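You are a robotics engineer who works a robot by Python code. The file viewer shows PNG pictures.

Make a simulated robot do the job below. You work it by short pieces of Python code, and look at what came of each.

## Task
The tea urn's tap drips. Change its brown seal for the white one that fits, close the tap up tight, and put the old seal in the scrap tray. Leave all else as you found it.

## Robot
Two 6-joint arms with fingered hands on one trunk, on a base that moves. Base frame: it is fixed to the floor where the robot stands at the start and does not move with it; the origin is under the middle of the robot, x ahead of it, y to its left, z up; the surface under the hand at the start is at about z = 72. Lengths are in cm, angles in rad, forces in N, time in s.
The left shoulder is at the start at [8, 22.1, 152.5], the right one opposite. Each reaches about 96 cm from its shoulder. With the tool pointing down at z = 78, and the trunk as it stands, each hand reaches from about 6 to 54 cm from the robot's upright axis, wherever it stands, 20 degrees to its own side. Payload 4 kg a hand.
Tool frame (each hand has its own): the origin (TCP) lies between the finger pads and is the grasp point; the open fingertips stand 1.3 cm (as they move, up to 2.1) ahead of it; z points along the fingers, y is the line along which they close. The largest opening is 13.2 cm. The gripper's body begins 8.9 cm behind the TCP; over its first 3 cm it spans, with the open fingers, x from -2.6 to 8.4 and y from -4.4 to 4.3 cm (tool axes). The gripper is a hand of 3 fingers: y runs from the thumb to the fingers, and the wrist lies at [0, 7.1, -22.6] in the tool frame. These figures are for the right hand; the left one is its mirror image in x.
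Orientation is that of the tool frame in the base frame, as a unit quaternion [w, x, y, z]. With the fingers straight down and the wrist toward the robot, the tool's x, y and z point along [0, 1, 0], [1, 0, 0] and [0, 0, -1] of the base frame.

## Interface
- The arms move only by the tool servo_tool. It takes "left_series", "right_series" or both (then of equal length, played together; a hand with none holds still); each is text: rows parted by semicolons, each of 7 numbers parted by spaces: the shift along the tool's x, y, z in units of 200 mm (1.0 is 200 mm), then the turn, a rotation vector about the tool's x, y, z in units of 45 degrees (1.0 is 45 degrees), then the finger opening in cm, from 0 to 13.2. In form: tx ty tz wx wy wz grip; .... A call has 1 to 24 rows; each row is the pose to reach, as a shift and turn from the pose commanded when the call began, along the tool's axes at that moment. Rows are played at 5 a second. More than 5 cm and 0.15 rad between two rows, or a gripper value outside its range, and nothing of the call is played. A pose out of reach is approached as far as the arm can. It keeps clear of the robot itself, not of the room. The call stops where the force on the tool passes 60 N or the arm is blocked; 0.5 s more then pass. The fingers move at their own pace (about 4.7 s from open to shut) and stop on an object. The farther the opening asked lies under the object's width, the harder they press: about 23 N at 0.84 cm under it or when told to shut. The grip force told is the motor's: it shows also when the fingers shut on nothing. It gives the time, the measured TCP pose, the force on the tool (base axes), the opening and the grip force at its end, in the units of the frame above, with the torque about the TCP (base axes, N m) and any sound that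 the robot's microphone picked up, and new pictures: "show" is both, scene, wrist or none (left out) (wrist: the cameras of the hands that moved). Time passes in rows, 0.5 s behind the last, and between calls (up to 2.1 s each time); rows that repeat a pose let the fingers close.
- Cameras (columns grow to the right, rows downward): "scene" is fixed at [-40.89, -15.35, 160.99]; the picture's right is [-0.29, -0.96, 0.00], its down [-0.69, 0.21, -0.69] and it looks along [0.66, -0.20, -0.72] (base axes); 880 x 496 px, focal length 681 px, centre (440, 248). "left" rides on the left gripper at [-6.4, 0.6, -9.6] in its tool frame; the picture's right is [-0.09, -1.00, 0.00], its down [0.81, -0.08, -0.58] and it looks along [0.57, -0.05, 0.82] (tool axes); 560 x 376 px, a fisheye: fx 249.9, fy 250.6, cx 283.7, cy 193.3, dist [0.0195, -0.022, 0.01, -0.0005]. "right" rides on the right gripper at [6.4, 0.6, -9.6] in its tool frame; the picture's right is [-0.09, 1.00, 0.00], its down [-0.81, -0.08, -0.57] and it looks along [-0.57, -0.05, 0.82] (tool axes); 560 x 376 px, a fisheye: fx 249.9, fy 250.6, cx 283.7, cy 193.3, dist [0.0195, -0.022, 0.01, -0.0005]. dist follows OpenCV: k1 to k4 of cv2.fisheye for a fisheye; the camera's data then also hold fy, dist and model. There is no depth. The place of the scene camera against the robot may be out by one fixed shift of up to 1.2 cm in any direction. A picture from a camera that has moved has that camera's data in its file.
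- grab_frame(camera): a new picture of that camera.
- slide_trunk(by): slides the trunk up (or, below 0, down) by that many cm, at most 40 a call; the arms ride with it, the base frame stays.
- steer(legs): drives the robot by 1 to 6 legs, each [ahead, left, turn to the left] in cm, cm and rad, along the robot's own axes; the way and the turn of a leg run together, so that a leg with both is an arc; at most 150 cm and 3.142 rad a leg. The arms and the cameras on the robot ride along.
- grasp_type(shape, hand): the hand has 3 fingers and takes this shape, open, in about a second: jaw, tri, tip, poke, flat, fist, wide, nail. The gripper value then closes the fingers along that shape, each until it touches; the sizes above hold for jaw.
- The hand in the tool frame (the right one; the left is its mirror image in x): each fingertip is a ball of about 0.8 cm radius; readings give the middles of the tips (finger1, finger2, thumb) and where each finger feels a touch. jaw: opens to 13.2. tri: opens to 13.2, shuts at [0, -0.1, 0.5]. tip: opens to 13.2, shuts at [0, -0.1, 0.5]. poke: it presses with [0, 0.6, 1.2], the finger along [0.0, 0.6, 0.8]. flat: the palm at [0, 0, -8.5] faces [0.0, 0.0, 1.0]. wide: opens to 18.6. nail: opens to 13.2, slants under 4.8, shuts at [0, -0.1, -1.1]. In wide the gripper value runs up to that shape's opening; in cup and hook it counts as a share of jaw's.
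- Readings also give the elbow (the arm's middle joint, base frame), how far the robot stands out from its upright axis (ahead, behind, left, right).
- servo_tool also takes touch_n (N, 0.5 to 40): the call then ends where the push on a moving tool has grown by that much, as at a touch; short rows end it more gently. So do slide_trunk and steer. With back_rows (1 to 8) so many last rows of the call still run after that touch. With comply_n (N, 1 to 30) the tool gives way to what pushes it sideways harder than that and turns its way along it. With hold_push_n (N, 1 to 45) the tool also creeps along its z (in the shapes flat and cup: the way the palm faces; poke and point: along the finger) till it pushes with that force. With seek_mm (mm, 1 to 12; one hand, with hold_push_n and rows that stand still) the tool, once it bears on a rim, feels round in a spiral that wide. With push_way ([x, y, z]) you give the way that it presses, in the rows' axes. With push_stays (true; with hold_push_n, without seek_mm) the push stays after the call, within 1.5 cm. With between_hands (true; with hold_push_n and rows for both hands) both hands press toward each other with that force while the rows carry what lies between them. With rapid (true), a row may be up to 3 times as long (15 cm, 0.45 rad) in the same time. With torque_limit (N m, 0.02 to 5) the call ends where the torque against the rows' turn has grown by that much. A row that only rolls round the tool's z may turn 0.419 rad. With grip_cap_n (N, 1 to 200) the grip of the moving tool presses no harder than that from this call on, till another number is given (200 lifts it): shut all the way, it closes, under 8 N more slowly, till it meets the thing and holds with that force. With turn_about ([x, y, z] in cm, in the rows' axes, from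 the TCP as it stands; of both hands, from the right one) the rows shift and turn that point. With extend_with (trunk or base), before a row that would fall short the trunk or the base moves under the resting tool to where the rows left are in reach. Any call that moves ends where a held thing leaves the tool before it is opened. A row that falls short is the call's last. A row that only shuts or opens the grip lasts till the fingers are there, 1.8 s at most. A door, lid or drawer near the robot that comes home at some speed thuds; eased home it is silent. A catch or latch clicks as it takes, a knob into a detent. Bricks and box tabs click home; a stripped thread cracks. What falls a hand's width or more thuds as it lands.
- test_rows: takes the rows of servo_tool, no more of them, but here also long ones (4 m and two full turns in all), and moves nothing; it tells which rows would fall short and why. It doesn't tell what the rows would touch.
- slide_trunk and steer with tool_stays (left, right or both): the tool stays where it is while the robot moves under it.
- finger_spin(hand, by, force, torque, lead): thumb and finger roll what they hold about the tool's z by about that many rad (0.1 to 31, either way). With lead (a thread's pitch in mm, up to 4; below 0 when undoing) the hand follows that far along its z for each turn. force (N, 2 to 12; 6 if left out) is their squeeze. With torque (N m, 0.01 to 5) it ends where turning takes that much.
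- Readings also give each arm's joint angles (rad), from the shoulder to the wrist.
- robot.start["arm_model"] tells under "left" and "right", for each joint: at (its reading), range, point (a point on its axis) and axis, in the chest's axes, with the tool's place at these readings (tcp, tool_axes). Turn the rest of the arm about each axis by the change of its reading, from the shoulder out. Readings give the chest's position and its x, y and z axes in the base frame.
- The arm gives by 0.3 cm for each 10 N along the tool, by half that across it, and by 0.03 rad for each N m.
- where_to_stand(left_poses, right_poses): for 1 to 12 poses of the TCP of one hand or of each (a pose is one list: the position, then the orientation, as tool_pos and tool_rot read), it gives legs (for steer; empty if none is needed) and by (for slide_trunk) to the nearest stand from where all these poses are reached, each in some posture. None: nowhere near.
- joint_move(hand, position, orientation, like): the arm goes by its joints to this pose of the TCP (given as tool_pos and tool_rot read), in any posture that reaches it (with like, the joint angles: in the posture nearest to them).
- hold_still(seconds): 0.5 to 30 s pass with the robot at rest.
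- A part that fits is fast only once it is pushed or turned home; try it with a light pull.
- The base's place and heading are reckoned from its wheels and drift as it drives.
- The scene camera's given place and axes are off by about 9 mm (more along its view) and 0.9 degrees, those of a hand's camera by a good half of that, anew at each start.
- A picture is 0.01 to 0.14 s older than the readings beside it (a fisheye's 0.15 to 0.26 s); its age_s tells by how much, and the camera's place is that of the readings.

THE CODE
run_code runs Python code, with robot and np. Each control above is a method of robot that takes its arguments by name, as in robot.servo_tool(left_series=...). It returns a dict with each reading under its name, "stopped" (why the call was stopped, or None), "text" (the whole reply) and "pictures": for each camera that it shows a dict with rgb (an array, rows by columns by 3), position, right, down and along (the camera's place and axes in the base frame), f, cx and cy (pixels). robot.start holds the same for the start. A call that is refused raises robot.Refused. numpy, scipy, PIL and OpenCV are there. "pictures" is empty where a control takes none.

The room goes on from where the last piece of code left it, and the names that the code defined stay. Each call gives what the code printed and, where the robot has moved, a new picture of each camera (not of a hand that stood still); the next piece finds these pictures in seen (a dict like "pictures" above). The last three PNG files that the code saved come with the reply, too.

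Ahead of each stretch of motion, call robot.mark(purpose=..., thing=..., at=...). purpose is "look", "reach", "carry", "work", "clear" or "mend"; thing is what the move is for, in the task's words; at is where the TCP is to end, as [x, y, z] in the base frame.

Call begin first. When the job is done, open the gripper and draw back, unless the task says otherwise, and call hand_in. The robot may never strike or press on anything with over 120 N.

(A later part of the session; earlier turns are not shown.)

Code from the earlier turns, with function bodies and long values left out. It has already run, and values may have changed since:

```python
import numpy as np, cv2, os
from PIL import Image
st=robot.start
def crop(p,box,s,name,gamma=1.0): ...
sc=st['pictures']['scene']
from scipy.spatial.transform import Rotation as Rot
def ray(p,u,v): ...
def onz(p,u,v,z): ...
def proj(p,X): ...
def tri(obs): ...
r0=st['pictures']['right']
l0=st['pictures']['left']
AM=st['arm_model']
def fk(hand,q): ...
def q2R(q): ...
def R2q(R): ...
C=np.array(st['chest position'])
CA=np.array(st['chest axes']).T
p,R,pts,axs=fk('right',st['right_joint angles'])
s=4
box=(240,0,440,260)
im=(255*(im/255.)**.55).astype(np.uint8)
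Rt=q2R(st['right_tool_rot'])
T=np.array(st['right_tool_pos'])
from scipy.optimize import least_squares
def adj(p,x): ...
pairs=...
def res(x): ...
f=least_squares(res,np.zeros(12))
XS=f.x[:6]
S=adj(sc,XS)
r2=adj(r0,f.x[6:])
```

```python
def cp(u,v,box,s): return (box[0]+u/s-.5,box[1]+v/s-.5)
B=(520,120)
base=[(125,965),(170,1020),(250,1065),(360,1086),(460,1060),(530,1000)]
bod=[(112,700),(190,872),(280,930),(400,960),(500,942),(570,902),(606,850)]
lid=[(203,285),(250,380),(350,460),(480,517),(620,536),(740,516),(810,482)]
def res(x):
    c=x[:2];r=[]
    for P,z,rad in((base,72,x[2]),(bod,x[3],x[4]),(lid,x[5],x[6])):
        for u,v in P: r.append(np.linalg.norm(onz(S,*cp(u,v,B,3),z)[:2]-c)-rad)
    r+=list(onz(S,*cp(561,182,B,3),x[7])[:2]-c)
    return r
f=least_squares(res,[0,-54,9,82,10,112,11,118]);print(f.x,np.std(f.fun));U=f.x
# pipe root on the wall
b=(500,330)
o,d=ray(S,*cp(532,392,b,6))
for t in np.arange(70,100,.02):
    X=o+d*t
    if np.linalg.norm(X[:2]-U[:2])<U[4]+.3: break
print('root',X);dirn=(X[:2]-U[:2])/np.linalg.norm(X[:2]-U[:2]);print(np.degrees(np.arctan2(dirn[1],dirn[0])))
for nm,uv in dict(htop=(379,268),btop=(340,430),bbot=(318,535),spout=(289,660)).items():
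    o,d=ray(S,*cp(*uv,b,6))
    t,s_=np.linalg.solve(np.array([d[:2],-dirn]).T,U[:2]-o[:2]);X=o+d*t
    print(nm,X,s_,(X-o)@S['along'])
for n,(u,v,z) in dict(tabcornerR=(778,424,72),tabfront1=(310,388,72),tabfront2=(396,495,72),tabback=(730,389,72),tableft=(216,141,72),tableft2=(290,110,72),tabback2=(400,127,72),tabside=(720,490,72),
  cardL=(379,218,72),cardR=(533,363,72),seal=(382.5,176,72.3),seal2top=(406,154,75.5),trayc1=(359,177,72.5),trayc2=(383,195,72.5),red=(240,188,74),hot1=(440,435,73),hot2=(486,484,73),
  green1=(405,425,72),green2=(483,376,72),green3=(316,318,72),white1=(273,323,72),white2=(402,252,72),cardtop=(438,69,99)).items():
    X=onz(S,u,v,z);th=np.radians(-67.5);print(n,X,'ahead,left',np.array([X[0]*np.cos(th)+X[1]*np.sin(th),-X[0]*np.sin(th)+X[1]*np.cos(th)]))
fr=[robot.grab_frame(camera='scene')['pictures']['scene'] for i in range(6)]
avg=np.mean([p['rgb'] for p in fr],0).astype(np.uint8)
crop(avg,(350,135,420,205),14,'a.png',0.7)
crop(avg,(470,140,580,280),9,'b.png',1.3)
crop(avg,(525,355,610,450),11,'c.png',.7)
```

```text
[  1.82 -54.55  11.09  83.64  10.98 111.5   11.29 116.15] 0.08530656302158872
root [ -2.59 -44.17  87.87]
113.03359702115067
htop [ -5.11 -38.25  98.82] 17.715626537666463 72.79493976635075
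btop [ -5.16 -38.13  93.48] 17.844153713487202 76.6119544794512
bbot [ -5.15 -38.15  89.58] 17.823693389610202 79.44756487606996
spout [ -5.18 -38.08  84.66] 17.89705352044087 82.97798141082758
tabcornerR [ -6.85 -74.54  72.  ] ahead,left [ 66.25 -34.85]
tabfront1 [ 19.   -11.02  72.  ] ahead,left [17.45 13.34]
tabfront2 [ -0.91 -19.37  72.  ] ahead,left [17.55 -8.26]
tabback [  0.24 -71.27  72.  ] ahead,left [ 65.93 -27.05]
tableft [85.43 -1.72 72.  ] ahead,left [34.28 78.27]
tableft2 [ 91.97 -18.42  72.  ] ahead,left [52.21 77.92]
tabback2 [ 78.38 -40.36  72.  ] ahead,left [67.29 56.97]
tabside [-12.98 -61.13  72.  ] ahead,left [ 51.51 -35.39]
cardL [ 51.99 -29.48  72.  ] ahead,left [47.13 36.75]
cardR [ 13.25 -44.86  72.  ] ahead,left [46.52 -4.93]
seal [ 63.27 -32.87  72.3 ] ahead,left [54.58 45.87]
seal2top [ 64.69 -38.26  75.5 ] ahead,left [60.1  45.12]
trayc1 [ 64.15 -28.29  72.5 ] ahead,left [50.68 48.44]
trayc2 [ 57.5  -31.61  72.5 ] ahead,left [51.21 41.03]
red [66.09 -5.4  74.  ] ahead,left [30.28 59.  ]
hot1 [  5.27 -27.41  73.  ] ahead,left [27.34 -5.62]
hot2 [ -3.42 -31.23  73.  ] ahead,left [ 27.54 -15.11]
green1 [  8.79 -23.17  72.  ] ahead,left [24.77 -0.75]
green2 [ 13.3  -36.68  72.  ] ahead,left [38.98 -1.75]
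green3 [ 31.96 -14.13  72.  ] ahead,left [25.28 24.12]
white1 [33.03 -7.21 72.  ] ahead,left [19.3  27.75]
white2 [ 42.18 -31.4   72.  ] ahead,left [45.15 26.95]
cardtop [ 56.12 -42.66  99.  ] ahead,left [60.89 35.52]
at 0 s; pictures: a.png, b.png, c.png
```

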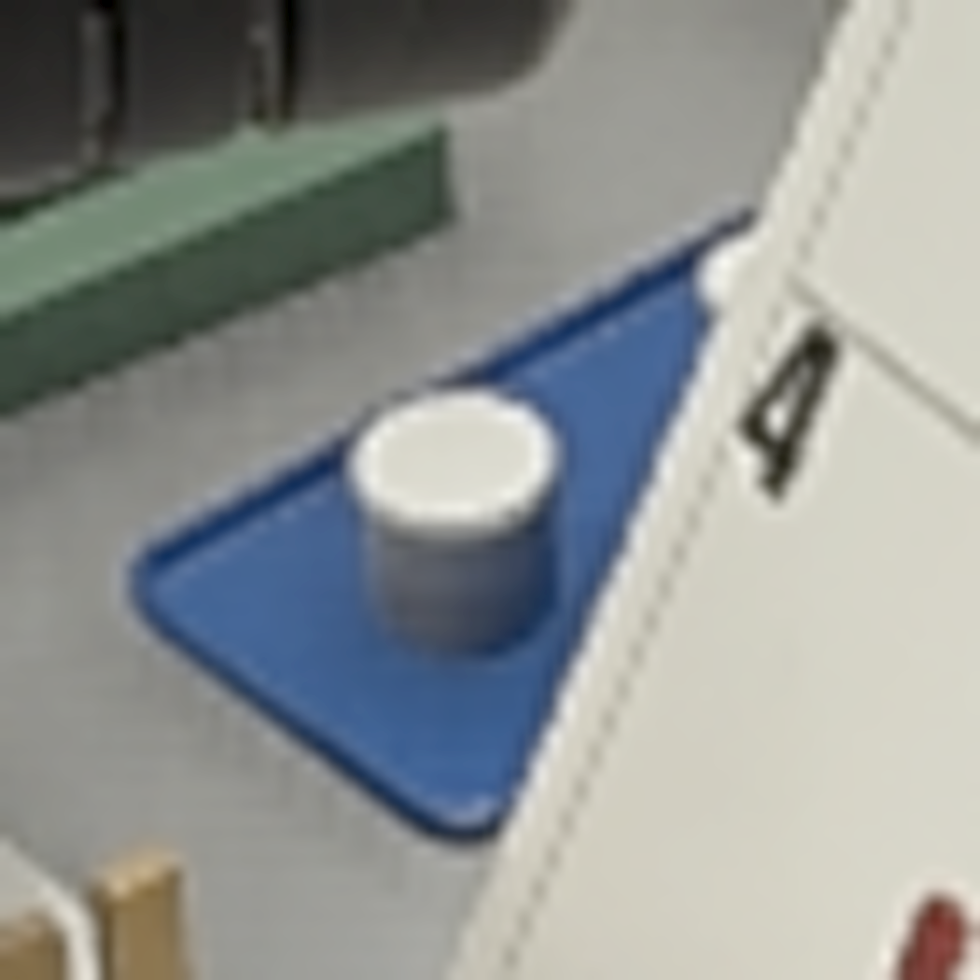

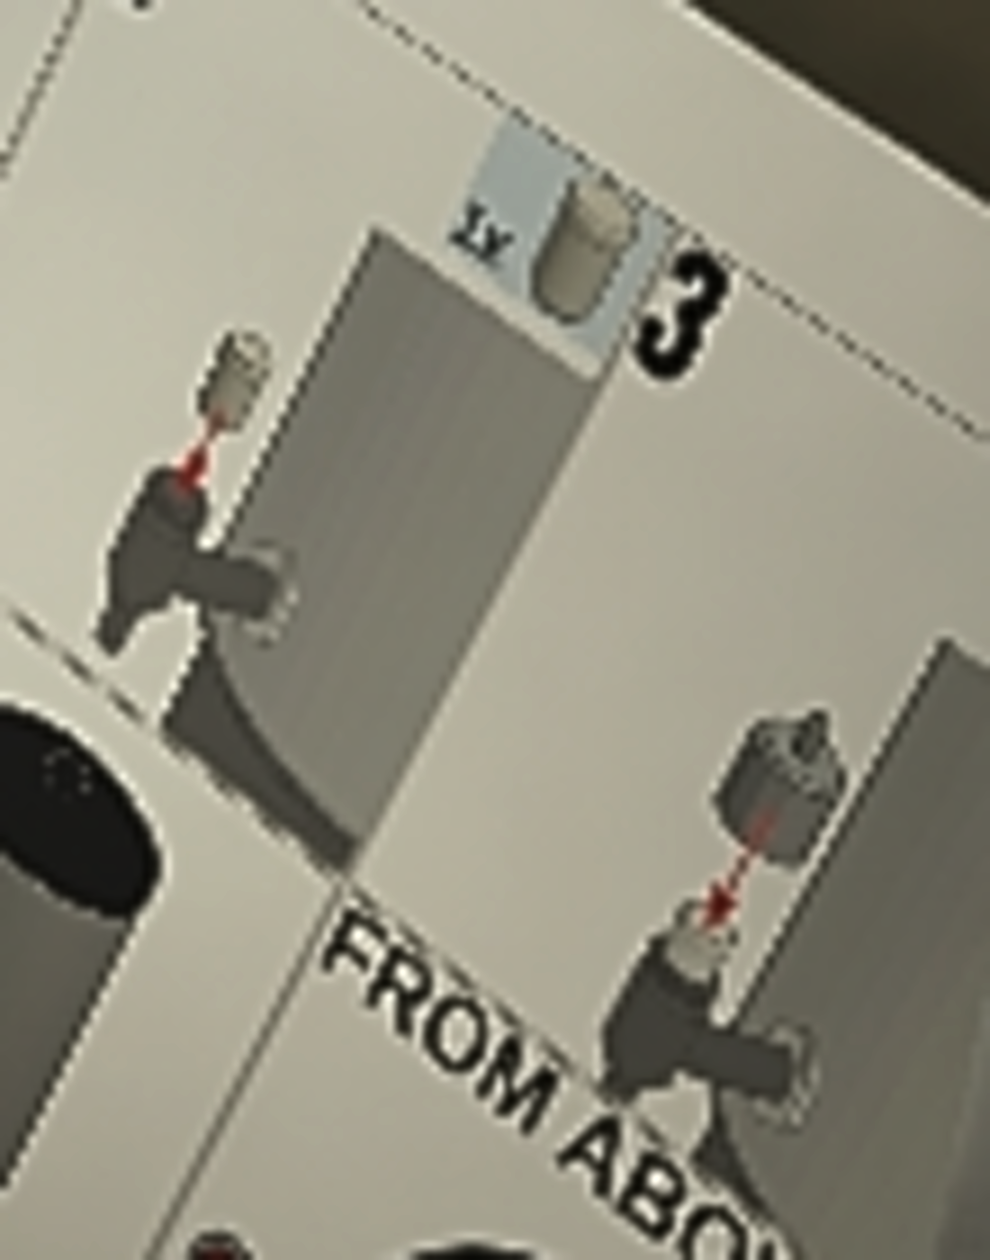

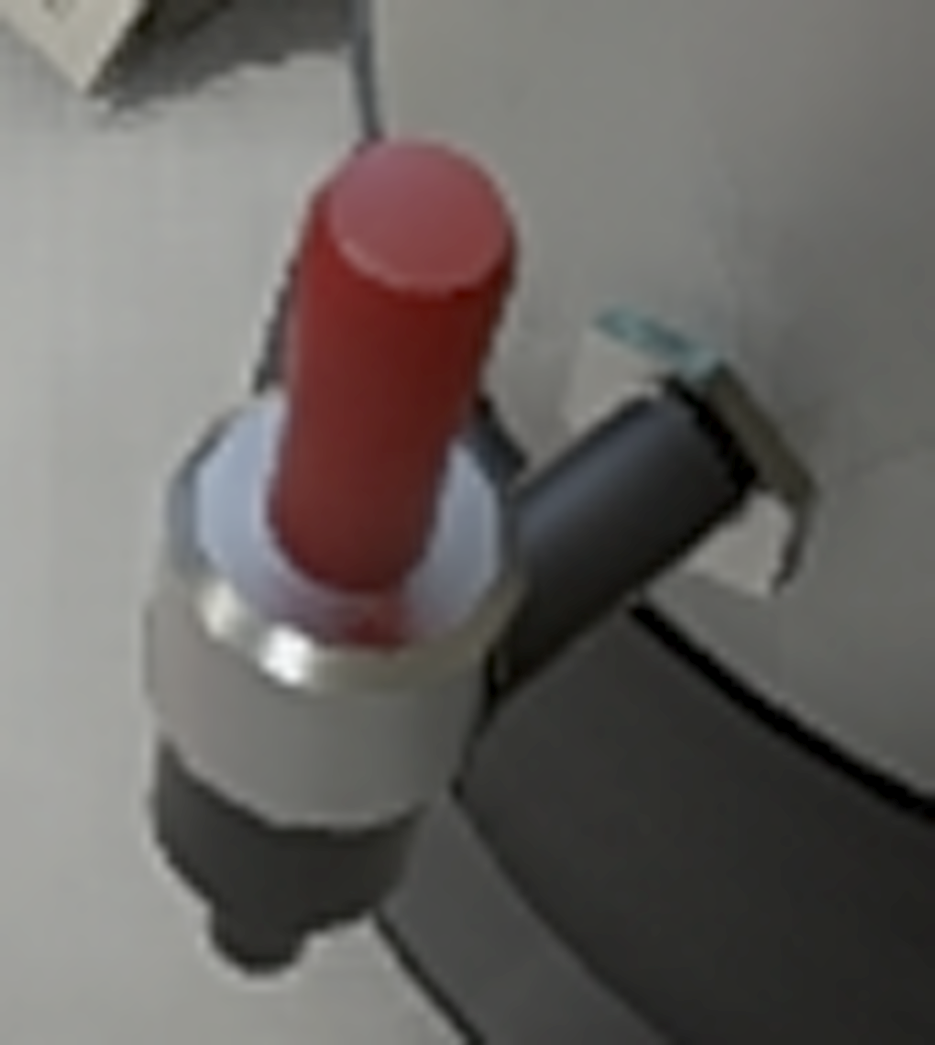

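```python
TH=np.radians(-67.3)
def Rz(a): return Rot.from_rotvec([0,0,a]).as_matrix()
RD=np.array([[0,1,0],[1,0,0],[0,0,-1.]]).T
def Rdown(psi_deg): return Rz(np.radians(psi_deg))@RD
def ik(hand,p,R,q0):
    idx=[0,1,3,4,5,6];rg=np.array(AM[hand]['range'])[idx]
    def full(x):
        q=np.zeros(7);q[idx]=x;return q
    def res(x):
        pp,RR,_,_=fk(hand,full(x));return np.r_[pp-p,30*Rot.from_matrix(RR@R.T).as_rotvec()]
    f=least_squares(res,np.clip(np.array(q0)[idx],rg[:,0]+1e-3,rg[:,1]-1e-3),bounds=(rg[:,0],rg[:,1]))
    return full(f.x),np.linalg.norm(f.fun)
def chk(hand,stand,P,psi):
    p=np.array(P,float)-np.array(stand);best=None
    sg=1 if psi>0 else -1
    for a,b in((.7,1.5),(-.7,1.5),(.7,-1.5),(-.7,-1.5)):
        q,e=ik(hand,p,Rdown(psi),[0,.3,0,1,a,-1.2,b])
        if best is None or e<best[1]-1e-3: best=(q,e)
    q,e=best
    print(hand,P,psi,np.degrees(q).round(),round(e,2),'elbow',fk(hand,q)[2][3]+stand)
for stand in([-6,3,152.5],):
    for psi in(75,85,110,140,160,170,175): chk('right',stand,[33.3,-19.4,91],psi)
    for psi in(85,110,170): chk('right',stand,[33.3,-19.4,101],psi)
    chk('right',stand,[28,-19.4,103],90);chk('right',stand,[20,-45,101],90)
    for psi in(-90,-115,-140,-160): chk('left',stand,[33.3,-19.4,91],psi)
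    chk('left',stand,[33.3,-19.4,100],-130)
    chk('left',stand,[39,37,102],-120)
    chk('left',stand,[25,65,80],-100)
stand=[-6,3,132.5]
for psi in(-140,-150,-155):chk('left',stand,[61.4,45.5,75],psi)
```

```text
right [33.3, -19.4, 91] 75 [ -11.   -6.    0.  100.  -38. -110.  -72.] 0.0 elbow [  1.38 -19.14 114.85]
right [33.3, -19.4, 91] 85 [-12.  -8.   0. 102. 141. 104. 100.] 0.0 elbow [  0.27 -19.37 114.87]
right [33.3, -19.4, 91] 110 [-12. -13.   0. 106. 140.  88.  82.] 0.0 elbow [ -2.7  -20.03 115.1 ]
right [33.3, -19.4, 91] 140 [  -9.  -18.    0.  110.  -32.  -68. -125.] 0.0 elbow [ -6.02 -20.32 115.64]
right [33.3, -19.4, 91] 160 [  -5.  -20.    0.  112.  -19.  -56. -150.] 0.0 elbow [ -7.55 -19.86 115.97]
right [33.3, -19.4, 91] 170 [  -2.  -21.    0.  113.  -10.  -53. -165.] 0.0 elbow [ -7.96 -19.44 116.07]
right [33.3, -19.4, 91] 175 [  -1.  -21.    0.  113.   -5.  -52. -172.] 0.16 elbow [ -8.06 -19.28 116.09]
right [33.3, -19.4, 101] 85 [-11.  -7.   0. 117. 137. 115.  89.] 0.65 elbow [  0.92 -19.23 114.85]
right [33.3, -19.4, 101] 110 [ -12.  -11.    0.  122.  -40. -101. -109.] 0.0 elbow [ -1.68 -19.81 114.99]
right [33.3, -19.4, 101] 170 [  -2.  -19.    0.  128.   -8.  -70. -168.] 0.0 elbow [ -7.18 -19.41 115.87]
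right [28, -19.4, 103] 90 [-13. -15.   0. 128. 136. 115.  85.] 0.76 elbow [ -4.38 -20.53 115.34]
right [20, -45, 101] 90 [  46.  -17.    0.  126.  -27.  -80. -138.] 0.0 elbow [ -3.34 -13.97 115.52]
left [33.3, -19.4, 91] -90 [-58.  49.   0.  18. 160. 101. 151.] 0.0 elbow [ 17.65  -1.08 130.7 ]
left [33.3, -19.4, 91] -115 [-61.  38.   0.  38. 148. 100. 127.] 0.0 elbow [ 14.43   2.32 125.4 ]
left [33.3, -19.4, 91] -140 [-62.  31.   0.  51. 141.  91. 104.] 0.0 elbow [ 12.15   5.41 122.19]
left [33.3, -19.4, 91] -160 [-62.  25.   0.  60. 140.  81.  87.] 0.0 elbow [ 10.76   7.96 120.25]
left [33.3, -19.4, 100] -130 [-61.  31.   0.  66. 141. 109. 102.] 0.0 elbow [ 12.32   5.41 122.25]
left [39, 37, 102] -120 [  10.   -4.    0.  116.  -30.  -85. -135.] 0.0 elbow [  2.91  25.29 114.87]
left [25, 65, 80] -100 [ 56.   6.   0.  67. 155.  39.  38.] 0.0 elbow [  6.04  31.63 115.7 ]
left [61.4, 45.5, 75] -140 [  16.   31.    0.   57.  -19.  -52. -149.] 0.0 elbow [ 23.27  31.4  102.4 ]
left [61.4, 45.5, 75] -150 [  17.   30.    0.   58.  -11.  -50. -164.] 0.0 elbow [ 22.73  31.72 102.09]
left [61.4, 45.5, 75] -155 [  18.   30.    0.   59.   -6.  -49. -171.] 0.0 elbow [ 22.55  31.92 102.  ]
at 0 s; pictures: none, as the robot has not moved
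```

```python
from scipy.interpolate import PchipInterpolator
LAST=dict(st)
PICS=[]
def upd(r,show=True):
    LAST.update({k:v for k,v in r.items()})
    if r.get('pictures'): PICS.append(r['pictures'])
    if show: print(r['text'])
    return r
def pose(h): return np.array(LAST[h+'_tool_pos'],float),q2R(LAST[h+'_tool_rot'])
def yaw(R): return np.degrees(np.arctan2(R[1,1],R[0,1]))
def rows(h,path,ref=None):
    p0,R0=ref or pose(h);out=[]
    for p,R,g in path:
        t=R0.T@(np.array(p)-p0)/20;w=Rot.from_matrix(R0.T@R).as_rotvec()/(np.pi/4)
        out.append(' '.join('%.5f'%x for x in list(t)+list(w))+' %.2f'%g)
    return '; '.join(out)
def ease(s): return s*s*(3-2*s)
def ease2(s,k=.6): return (1-k)*s+k*ease(s)
def steps(h,path,ref=None):
    p0,R0=ref or pose(h);a=[];b=[]
    for p,R,g in path:
        a.append(np.linalg.norm(p-p0));b.append(Rot.from_matrix(R0.T@R).magnitude());p0,R0=p,R
    return round(max(a),2),round(max(b),3)
def joints(h,path,pr=True):
    q=np.array(LAST[h+'_joint angles']);C=np.array(LAST['chest position']);CA=np.array(LAST['chest axes']).T;out=[]
    for p,R,g in path:
        q,e=ik(h,CA.T@(p-C),CA.T@R,q);out.append(np.r_[p,np.degrees(q)[[0,1,3,4,5,6]].round(),e])
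    if pr: print(np.array(out))
    return np.array(out)
def lift_path(h,P1,psi1,g,n=16,tilt=14):
    p0,R0=pose(h);path=[]
    for i in range(1,n+1):
        s=ease2(i/n);sz=1-(1-s)**1.6;sx=ease2(np.clip((s-.12)/.88,0,1),.3)
        p=np.r_[p0[:2]+(np.array(P1[:2])-p0[:2])*sx,p0[2]+(P1[2]-p0[2])*sz]
        R=Rot.from_rotvec([0,-np.radians(tilt)*np.sin(np.pi*s)**.8 if s<1 else 0,0]).as_matrix()@Rdown(psi1*sx)
        path.append((p,R,13.2 if s<.2 else g))
    return path
PR=lift_path('right',[34,-22,104],103,6.0,n=24,tilt=19);PL=lift_path('left',[45,34,102],-120,4.6,n=24,tilt=14)
print(steps('right',PR),steps('left',PL));joints('right',PR);joints('left',PL)
print(robot.test_rows(right_series=rows('right',PR),left_series=rows('left',PL))['text'])
```

```text
(np.float64(1.65), 0.127) (np.float64(1.53), 0.148)
[[  48.12  -21.37   83.05   -1.     16.     60.      1.   -114.      1.      0.  ]
 [  48.12  -21.37   83.91   -1.     14.     65.      1.   -115.      1.      0.06]
 [  48.12  -21.37   84.93   -1.     12.     69.      1.   -115.      1.      0.42]
 [  48.12  -21.37   86.09   -1.     10.     74.      1.   -115.      1.      0.76]
 [  47.76  -21.39   87.34   -1.      7.     79.     -1.   -115.     -1.      1.16]
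 [  47.21  -21.41   88.67   -2.      4.     85.     -4.   -115.     -5.      1.49]
 [  46.56  -21.44   90.06   -3.      1.     90.     -7.   -115.    -10.      1.72]
 [  45.81  -21.47   91.46   -4.     -1.     96.    -10.   -115.    -15.      1.84]
 [  44.99  -21.51   92.87   -5.     -4.    101.    -14.   -115.    -20.      1.85]
 [  44.09  -21.55   94.25   -6.     -6.    105.    -18.   -115.    -26.      1.74]
 [  43.15  -21.59   95.59   -7.     -8.    110.    -23.   -115.    -33.      1.53]
 [  42.16  -21.64   96.86   -9.    -10.    113.    -27.   -115.    -40.      1.23]
 [  41.17  -21.68   98.06  -10.    -12.    117.    -31.   -115.    -46.      0.86]
 [  40.18  -21.72   99.16  -12.    -13.    120.    -35.   -115.    -53.      0.45]
 [  39.22  -21.77  100.15  -14.    -14.    123.    -38.   -115.    -60.      0.02]
 [  38.31  -21.81  101.03  -15.    -15.    125.    -40.   -114.    -67.      0.  ]
 [  37.47  -21.85  101.79  -16.    -16.    127.    -42.   -113.    -73.      0.  ]
 [  36.7   -21.88  102.43  -16.    -17.    129.    -43.   -112.    -79.      0.  ]
 [  36.02  -21.91  102.95  -17.    -18.    130.    -44.   -111.    -85.      0.  ]
 [  35.43  -21.94  103.36  -17.    -18.    131.    -44.   -110.    -90.      0.  ]
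 [  34.94  -21.96  103.65  -17.    -18.    132.    -44.   -110.    -94.      0.  ]
 [  34.54  -21.98  103.85  -17.    -18.    132.    -44.   -110.    -98.      0.  ]
 [  34.23  -21.99  103.96  -16.    -17.    132.    -44.   -110.   -102.      0.  ]
 [  34.    -22.    104.    -16.    -17.    132.    -43.   -111.   -105.      0.  ]]
[[  52.     21.91   83.     -0.     25.     47.      0.   -110.      0.      0.  ]
 [  52.     21.91   83.79   -0.     23.     52.      0.   -112.      0.      0.  ]
 [  52.     21.91   84.71   -0.     21.     57.      0.   -113.      0.      0.  ]
 [  52.     21.91   85.76   -0.     19.     62.      0.   -115.      0.      0.  ]
 [  51.82   22.22   86.9    -0.     17.     66.     -2.   -115.     -3.      0.53]
 [  51.55   22.69   88.11   -0.     14.     71.     -5.   -115.     -8.      1.1 ]
 [  51.23   23.25   89.36   -0.     12.     76.     -9.   -115.    -14.      1.49]
 [  50.86   23.88   90.63   -0.     10.     81.    -14.   -115.    -21.      1.62]
 [  50.45   24.59   91.91   -0.      8.     86.    -18.   -115.    -29.      1.45]
 [  50.     25.36   93.16   -1.      6.     91.    -23.   -115.    -38.      0.94]
 [  49.53   26.17   94.38   -1.      5.     95.    -28.   -115.    -47.      0.1 ]
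 [  49.05   27.01   95.53   -1.      3.     99.    -32.   -113.    -56.      0.  ]
 [  48.55   27.86   96.61   -0.      1.    102.    -36.   -109.    -65.      0.  ]
 [  48.06   28.71   97.61    0.     -1.    105.    -38.   -105.    -73.      0.  ]
 [  47.59   29.53   98.51    1.     -2.    108.    -39.   -102.    -82.      0.  ]
 [  47.14   30.31   99.31    2.     -3.    111.    -40.    -98.    -90.      0.  ]
 [  46.72   31.03  100.      3.     -4.    113.    -39.    -94.    -98.      0.  ]
 [  46.34   31.69  100.58    4.     -5.    114.    -38.    -91.   -105.      0.  ]
 [  46.     32.27  101.05    6.     -5.    116.    -37.    -89.   -112.      0.  ]
 [  45.71   32.77  101.42    7.     -6.    117.    -35.    -87.   -118.      0.  ]
 [  45.47   33.2   101.68    8.     -5.    117.    -33.    -86.   -124.      0.  ]
 [  45.27   33.54  101.86    9.     -5.    117.    -32.    -85.   -128.      0.  ]
 [  45.11   33.81  101.96    9.     -5.    117.    -31.    -85.   -132.      0.  ]
 [  45.     34.    102.     10.     -4.    117.    -30.    -85.   -135.      0.  ]]
left hand would fall short: row 5, 6, 7, 8, 9, 10, 11, 12, 13, 14, 15, 16, 17 (row 5: joint 5 at its end (1 is at the shoulder); short by 1.0 cm and 0.052 rad; another posture of the arm reaches the last pose; with extend_with the robot looks for a place from which the rows are in reach)
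right hand would fall short: row 3, 4, 5, 6, 7, 8, 9, 10, 11, 12, 13, 14, 15, 16, 17, 18, 19, 20, 21, 22, 23, 24 (row 3: joint 5 at its end (1 is at the shoulder); short by 1.0 cm and 0.035 rad; another posture of the arm reaches the last pose; with extend_with the robot looks for a place from which the rows are in reach)
left fingertips at the last pose, as now bent (base frame): [[39.9, 28.1, 101.5], [42.0, 26.9, 101.5], [48.5, 40.4, 101.6]]
right fingertips at the last pose, as now bent (base frame): [[31.0, -15.1, 103.5], [33.3, -14.6, 103.5], [35.5, -29.4, 103.6]]
at 0 s; pictures: scene
```

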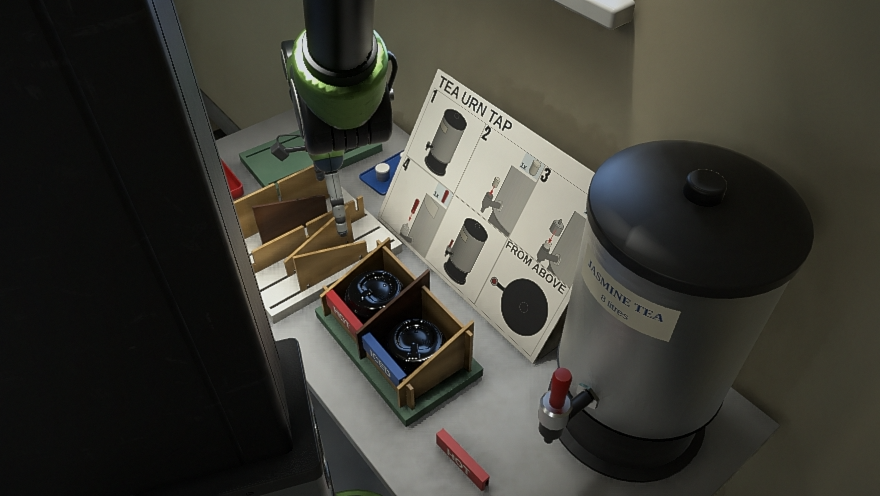

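```python
def jpath(h,P1,R1,g,n=24,timing=None,g0=None,gs=0.):
    q0=np.array(LAST[h+'_joint angles']);C=np.array(LAST['chest position']);CA=np.array(LAST['chest axes']).T
    sg=1 if h=='right' else 1
    q1,e=ik(h,CA.T@(np.array(P1)-C),CA.T@R1,[0,0,0,2,-.5,-1.5,-1.8]);assert e<.01,e
    def F(q):
        p,R,_,_=fk(h,q);return CA@p+C,CA@R
    p0,R0=pose(h);pm,Rm=F(q0);path=[]
    for i in range(1,n+1):
        s=ease2(i/n,.5);w=timing(s) if timing else s
        p,R=F(q0+(q1-q0)*w);R=Rot.from_rotvec((1-s)*Rot.from_matrix(R0@Rm.T).as_rotvec()).as_matrix()@R
        path.append((p+(1-s)*(p0-pm),Rot.from_matrix(R).as_matrix(),g if s>=gs else g0))
    return path
def tm(s):
    a=1-(1-s)**1.5;b=s**1.15
    return np.array([b,s,0,a,b,1-(1-s)**3,b])
Rt=Rot.from_rotvec([0,-np.radians(8),0]).as_matrix()
PR=jpath('right',[34,-22,104],Rt@Rdown(100),6.0,timing=tm,g0=13.2,gs=.2);PL=jpath('left',[45,34,102],Rdown(-115),4.6,timing=tm,g0=13.2,gs=.0)
print(steps('right',PR),steps('left',PL));joints('right',PR);joints('left',PL)
for p,R,g in PR[:10]: print(p+R@[0,-7.5,.4],p+R@[1.2,7.4,.5],p+R@[-1.2,7.4,.5])
print(robot.test_rows(right_series=rows('right',PR),left_series=rows('left',PL))['text'])
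```

```text
(np.float64(1.8), 0.102) (np.float64(2.06), 0.123)
[[  48.87  -21.24   82.88   -1.     17.     58.      0.   -113.     -0.      0.  ]
 [  49.7   -21.05   83.55   -1.     16.     61.     -1.   -113.     -2.      0.  ]
 [  50.54  -20.8    84.4    -2.     15.     65.     -2.   -112.     -5.      0.  ]
 [  51.33  -20.49   85.43   -2.     14.     69.     -3.   -111.     -8.      0.  ]
 [  52.01  -20.13   86.64   -3.     12.     74.     -5.   -111.    -11.      0.  ]
 [  52.53  -19.74   88.     -4.     10.     78.     -7.   -110.    -14.      0.  ]
 [  52.83  -19.32   89.49   -4.      8.     83.     -8.   -109.    -18.      0.  ]
 [  52.9   -18.89   91.06   -5.      6.     88.    -10.   -109.    -23.      0.  ]
 [  52.7   -18.49   92.68   -6.      4.     93.    -13.   -108.    -27.      0.  ]
 [  52.23  -18.12   94.3    -7.      2.     98.    -15.   -108.    -32.      0.  ]
 [  51.51  -17.82   95.86   -8.      0.    102.    -17.   -108.    -37.      0.  ]
 [  50.56  -17.61   97.34   -9.     -2.    107.    -20.   -107.    -42.      0.  ]
 [  49.41  -17.49   98.7    -9.     -4.    111.    -22.   -107.    -47.      0.  ]
 [  48.08  -17.5    99.92  -10.     -6.    115.    -24.   -107.    -53.      0.  ]
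 [  46.64  -17.62  100.99  -11.     -8.    118.    -27.   -107.    -58.      0.  ]
 [  45.11  -17.86  101.89  -12.    -10.    122.    -29.   -106.    -63.      0.  ]
 [  43.53  -18.2   102.62  -13.    -12.    125.    -32.   -106.    -68.      0.  ]
 [  41.95  -18.64  103.2   -14.    -13.    127.    -34.   -106.    -73.      0.  ]
 [  40.39  -19.16  103.64  -15.    -15.    129.    -36.   -106.    -77.      0.  ]
 [  38.89  -19.73  103.94  -16.    -17.    131.    -38.   -106.    -82.      0.  ]
 [  37.48  -20.32  104.11  -16.    -18.    133.    -40.   -106.    -86.      0.  ]
 [  36.18  -20.92  104.18  -17.    -19.    134.    -42.   -106.    -89.      0.  ]
 [  35.01  -21.49  104.14  -18.    -21.    134.    -43.   -106.    -92.      0.  ]
 [  34.    -22.    104.    -18.    -21.    135.    -44.   -106.    -95.      0.  ]]
[[  53.4    21.9    82.78   -0.     27.     43.     -0.   -107.     -1.      0.  ]
 [  54.99   21.9    83.37    0.     26.     47.     -1.   -106.     -4.      0.  ]
 [  56.68   21.92   84.19    0.     25.     50.     -2.   -104.     -7.      0.  ]
 [  58.36   21.95   85.26    1.     24.     55.     -3.   -102.    -11.      0.  ]
 [  59.93   22.     86.57    1.     22.     59.     -4.   -100.    -16.      0.  ]
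 [  61.31   22.09   88.1     1.     21.     63.     -5.    -98.    -21.      0.  ]
 [  62.42   22.22   89.77    2.     19.     68.     -6.    -97.    -26.      0.  ]
 [  63.19   22.4    91.54    2.     18.     72.     -8.    -95.    -32.      0.  ]
 [  63.61   22.64   93.31    3.     16.     77.     -9.    -94.    -38.      0.  ]
 [  63.65   22.95   95.03    3.     15.     81.    -11.    -92.    -45.      0.  ]
 [  63.33   23.35   96.62    3.     13.     86.    -13.    -91.    -51.      0.  ]
 [  62.67   23.85   98.04    4.     12.     90.    -14.    -90.    -58.      0.  ]
 [  61.72   24.45   99.26    4.     10.     94.    -16.    -90.    -66.      0.  ]
 [  60.53   25.15  100.26    5.      8.     98.    -18.    -89.    -73.      0.  ]
 [  59.13   25.96  101.05    6.      7.    101.    -20.    -89.    -80.      0.  ]
 [  57.57   26.85  101.65    6.      5.    104.    -21.    -88.    -87.      0.  ]
 [  55.91   27.81  102.07    7.      4.    107.    -23.    -88.    -94.      0.  ]
 [  54.19   28.81  102.34    7.      3.    109.    -25.    -88.   -100.      0.  ]
 [  52.45   29.82  102.49    7.      1.    111.    -26.    -88.   -106.      0.  ]
 [  50.74   30.8   102.54    8.      0.    113.    -28.    -88.   -112.      0.  ]
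 [  49.1    31.74  102.51    8.     -1.    114.    -29.    -88.   -118.      0.  ]
 [  47.58   32.61  102.4     9.     -2.    115.    -30.    -88.   -122.      0.  ]
 [  46.2    33.37  102.24    9.     -3.    116.    -31.    -88.   -127.      0.  ]
 [  45.     34.    102.      9.     -4.    116.    -32.    -88.   -130.      0.  ]]
[ 41.4  -21.42  82.18] [ 56.26 -19.86  82.68] [ 56.31 -22.26  82.66]
[ 42.28 -21.49  82.49] [ 57.03 -19.41  83.71] [ 57.18 -21.8   83.69]
[ 43.21 -21.57  82.95] [ 57.77 -18.82  84.95] [ 58.03 -21.21  84.93]
[ 44.15 -21.66  83.58] [ 58.4  -18.12  86.39] [ 58.79 -20.49  86.37]
[ 45.03 -21.75  84.38] [ 58.85 -17.32  87.99] [ 59.39 -19.66  88.  ]
[ 45.82 -21.85  85.36] [ 59.06 -16.44  89.73] [ 59.76 -18.73  89.77]
[ 46.47 -21.97  86.51] [ 58.98 -15.51  91.54] [ 59.86 -17.74  91.64]
[ 46.93 -22.1   87.81] [ 58.59 -14.56  93.37] [ 59.65 -16.71  93.54]
[ 47.2  -22.25  89.22] [ 57.87 -13.64  95.16] [ 59.11 -15.68  95.42]
[ 47.24 -22.44  90.71] [ 56.84 -12.77  96.86] [ 58.25 -14.69  97.21]
every row is in reach
left fingertips at the last pose, as now bent (base frame): [[40.5, 27.7, 101.5], [42.6, 26.7, 101.5], [47.9, 40.7, 101.6]]
right fingertips at the last pose, as now bent (base frame): [[31.4, -15.0, 103.2], [33.8, -14.6, 103.5], [35.1, -29.5, 103.8]]
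at 0 s; pictures: scene
```

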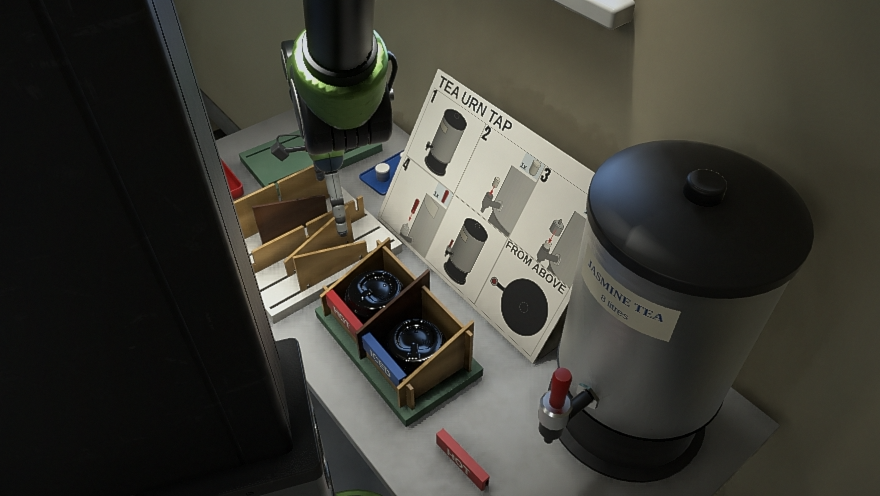

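```python
from scipy.optimize import brentq
def Ry(d): return Rot.from_rotvec([0,-np.radians(d),0]).as_matrix()
def lift_path(h,P1,psi1,g,tl,n=22):
    p0,R0=pose(h);path=[]
    T=PchipInterpolator(*tl)
    for i in range(1,n+1):
        s=ease2(i/n,.45);sz=1-(1-s)**1.6;sx=ease2(np.clip((s-.1)/.9,0,1),.2)
        p=np.r_[p0[:2]+(np.array(P1[:2])-p0[:2])*sx,p0[2]+(P1[2]-p0[2])*sz]
        path.append((p,Ry(float(T(s)))@Rdown(psi1*sx),13.2 if s<.17 else g))
    return path
PR=lift_path('right',[34,-22,104],100,6.0,([0,.1,.25,.42,.7,1],[0,11,22.5,28,20,8]))
PL=lift_path('left',[45,34,102],-115,4.6,([0,.1,.25,.4,.7,1],[0,8,19,23,11,0]))
print(steps('right',PR),steps('left',PL));print(joints('right',PR,False)[:,7],joints('left',PL,False)[:,7])
for p,R,g in PR[:6]: print(p+R@[0,-7.5,.4],p+R@[1.2,7.4,.5],p+R@[-1.2,7.4,.5])
print(robot.test_rows(right_series=rows('right',PR),left_series=rows('left',PL))['text'])
```

```text
(np.float64(1.68), 0.122) (np.float64(1.57), 0.144)
[-114. -114. -114. -114. -113. -112. -111. -110. -109. -109. -110. -111. -112. -112. -111. -111. -110. -109. -108. -108. -107. -106.] [-111. -112. -113. -113. -113. -112. -111. -110. -108. -107. -107. -106. -105. -103. -100.  -98.  -95.  -93.  -91.  -90.  -89.  -88.]
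[ 40.66 -21.37  82.48] [ 55.54 -20.17  83.25] [ 55.54 -22.57  83.25]
[ 40.73 -21.37  83.11] [ 55.53 -20.17  84.84] [ 55.53 -22.57  84.84]
[ 40.83 -21.37  83.86] [ 55.48 -20.17  86.55] [ 55.48 -22.57  86.55]
[ 40.47 -21.86  84.71] [ 54.81 -19.73  88.34] [ 54.96 -22.13  88.37]
[ 40.07 -22.46  85.67] [ 53.95 -19.21  90.16] [ 54.27 -21.58  90.26]
[ 39.65 -23.13  86.76] [ 52.94 -18.63  91.92] [ 53.44 -20.97  92.11]
every row is in reach
left fingertips at the last pose, as now bent (base frame): [[40.5, 27.7, 101.5], [42.6, 26.7, 101.5], [47.9, 40.7, 101.6]]
right fingertips at the last pose, as now bent (base frame): [[31.4, -15.0, 103.2], [33.8, -14.6, 103.5], [35.1, -29.5, 103.8]]
at 0 s; pictures: scene
```

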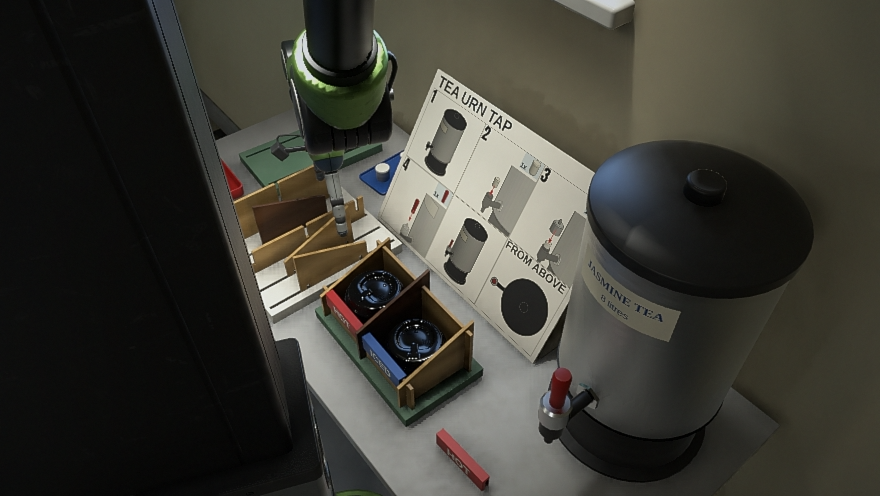

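```python
robot.mark(purpose='reach',thing="the tea urn's tap",at=[34,-22,104])
r=upd(robot.servo_tool(right_series=rows('right',PR),left_series=rows('left',PL),show='both'))
V1=r['pictures']
```

```text
clock: 5.6
left_tool_pos: [44.75, 33.96, 101.95]
left_tool_rot: [0.001, 0.977, -0.214, 0.001]
left_wrist_force: [0.1, 0.4, 0.7]
left_moment: [-0.03, 0.01, 0.0]
left_gripper_width: 4.53
left_grip_force: 0.0
left_shape: jaw
left_fingertips: [[-1.2, 2.98, 0.62], [1.24, 2.97, 0.64], [-0.01, -3.2, 0.39]]
left_joint angles: [0.162, -0.075, 0.0, 2.044, -0.559, -1.532, -2.271]
left_elbow: [8.89, 22.17, 114.73]
right_tool_pos: [33.77, -21.91, 103.96]
right_tool_rot: [0.07, -0.089, 0.993, -0.007]
right_wrist_force: [-0.8, 0.5, -0.1]
right_moment: [0.02, 0.02, -0.04]
right_gripper_width: 5.98
right_grip_force: 0.0
right_shape: jaw
right_fingertips: [[1.2, 3.78, 0.62], [-1.22, 3.81, 0.53], [-0.05, -3.88, 0.46]]
right_joint angles: [-0.321, -0.382, 0.0, 2.356, -0.773, -1.857, -1.649]
right_elbow: [-2.05, -25.31, 116.48]
left joints allow a turn about the tool's z of: [0.698, -0.698]
right joints allow a turn about the tool's z of: [0.175, -1.222]
trunk travel left (down, up): [-77.8, 6.2]
robot x, y, heading: [0.02, -0.09, -0.001]
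stands out: [48.8, 29.0, 40.8, 32.0]
chest position: [0.21, 0.12, 152.44]
chest axes: [[1.0, 0.0, -0.0011], [0.0, 1.0, -0.0001], [0.0011, 0.0001, 1.0]]
at 6 s; pictures: scene, right, left
```

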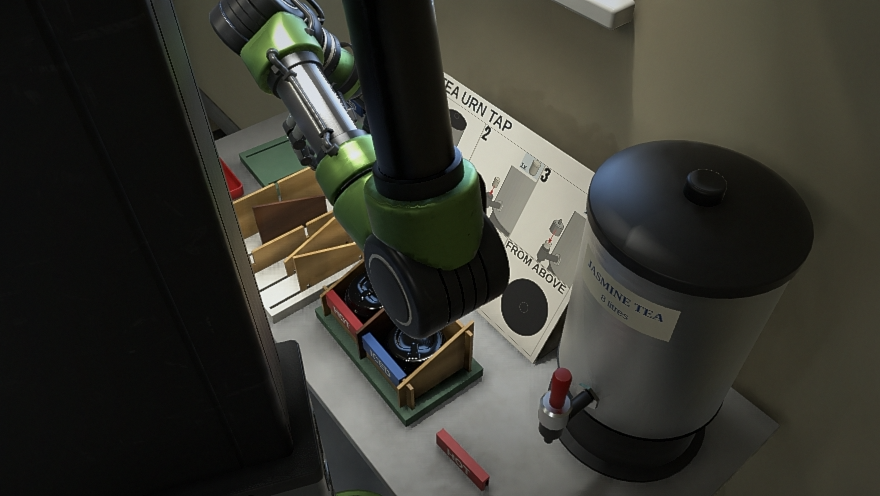

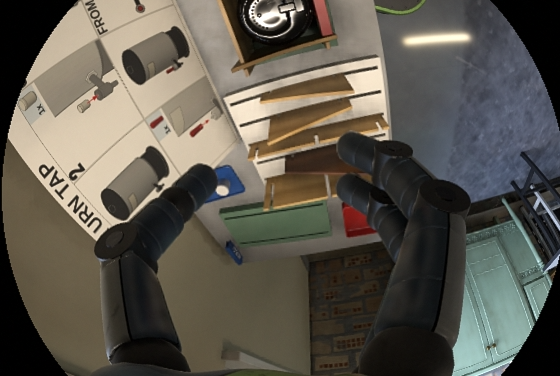

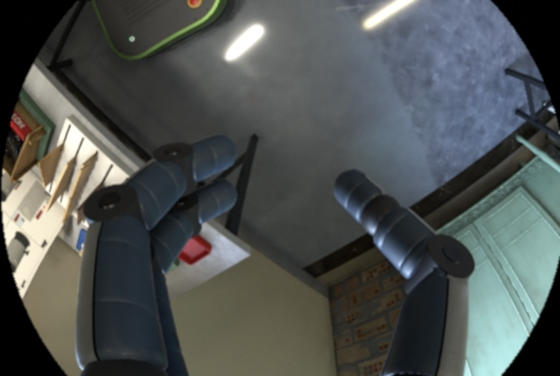

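```python
crop(V1['right'],(190,140,400,290),6,'a.png',0.7)
crop(V1['left'],(0,0,330,300),4,'b.png',0.6)
crop(np.rot90(V1['right']['rgb'][0:250,0:240],-1).copy(),(0,0,250,240),5,'c.png',0.8)
L=V1['left']
print('foot L',onz(L,255,135,0),'foot R',onz(L,72,62,0),onz(L,50,68,0),'table corner',onz(L,249,256,72),'wall/floor',onz(L,305,270,0),onz(L,100,120,0))
print(tri([(S,438,69),(V1['right'],93,236)]))
```

```text
foot L [76.61  7.84  0.  ] foot R [ -5.38 -68.74   0.  ] [-13.99 -87.54   0.  ] table corner [80.23 12.31 72.  ] wall/floor [183.18   1.12   0.  ] [ 33.11 -69.58  -0.  ]
(array([ 45.04, -39.85, 103.5 ]), [2.2178469191407006, 2.2178469191407064])
at 6 s; pictures: a.png, b.png, c.png
```

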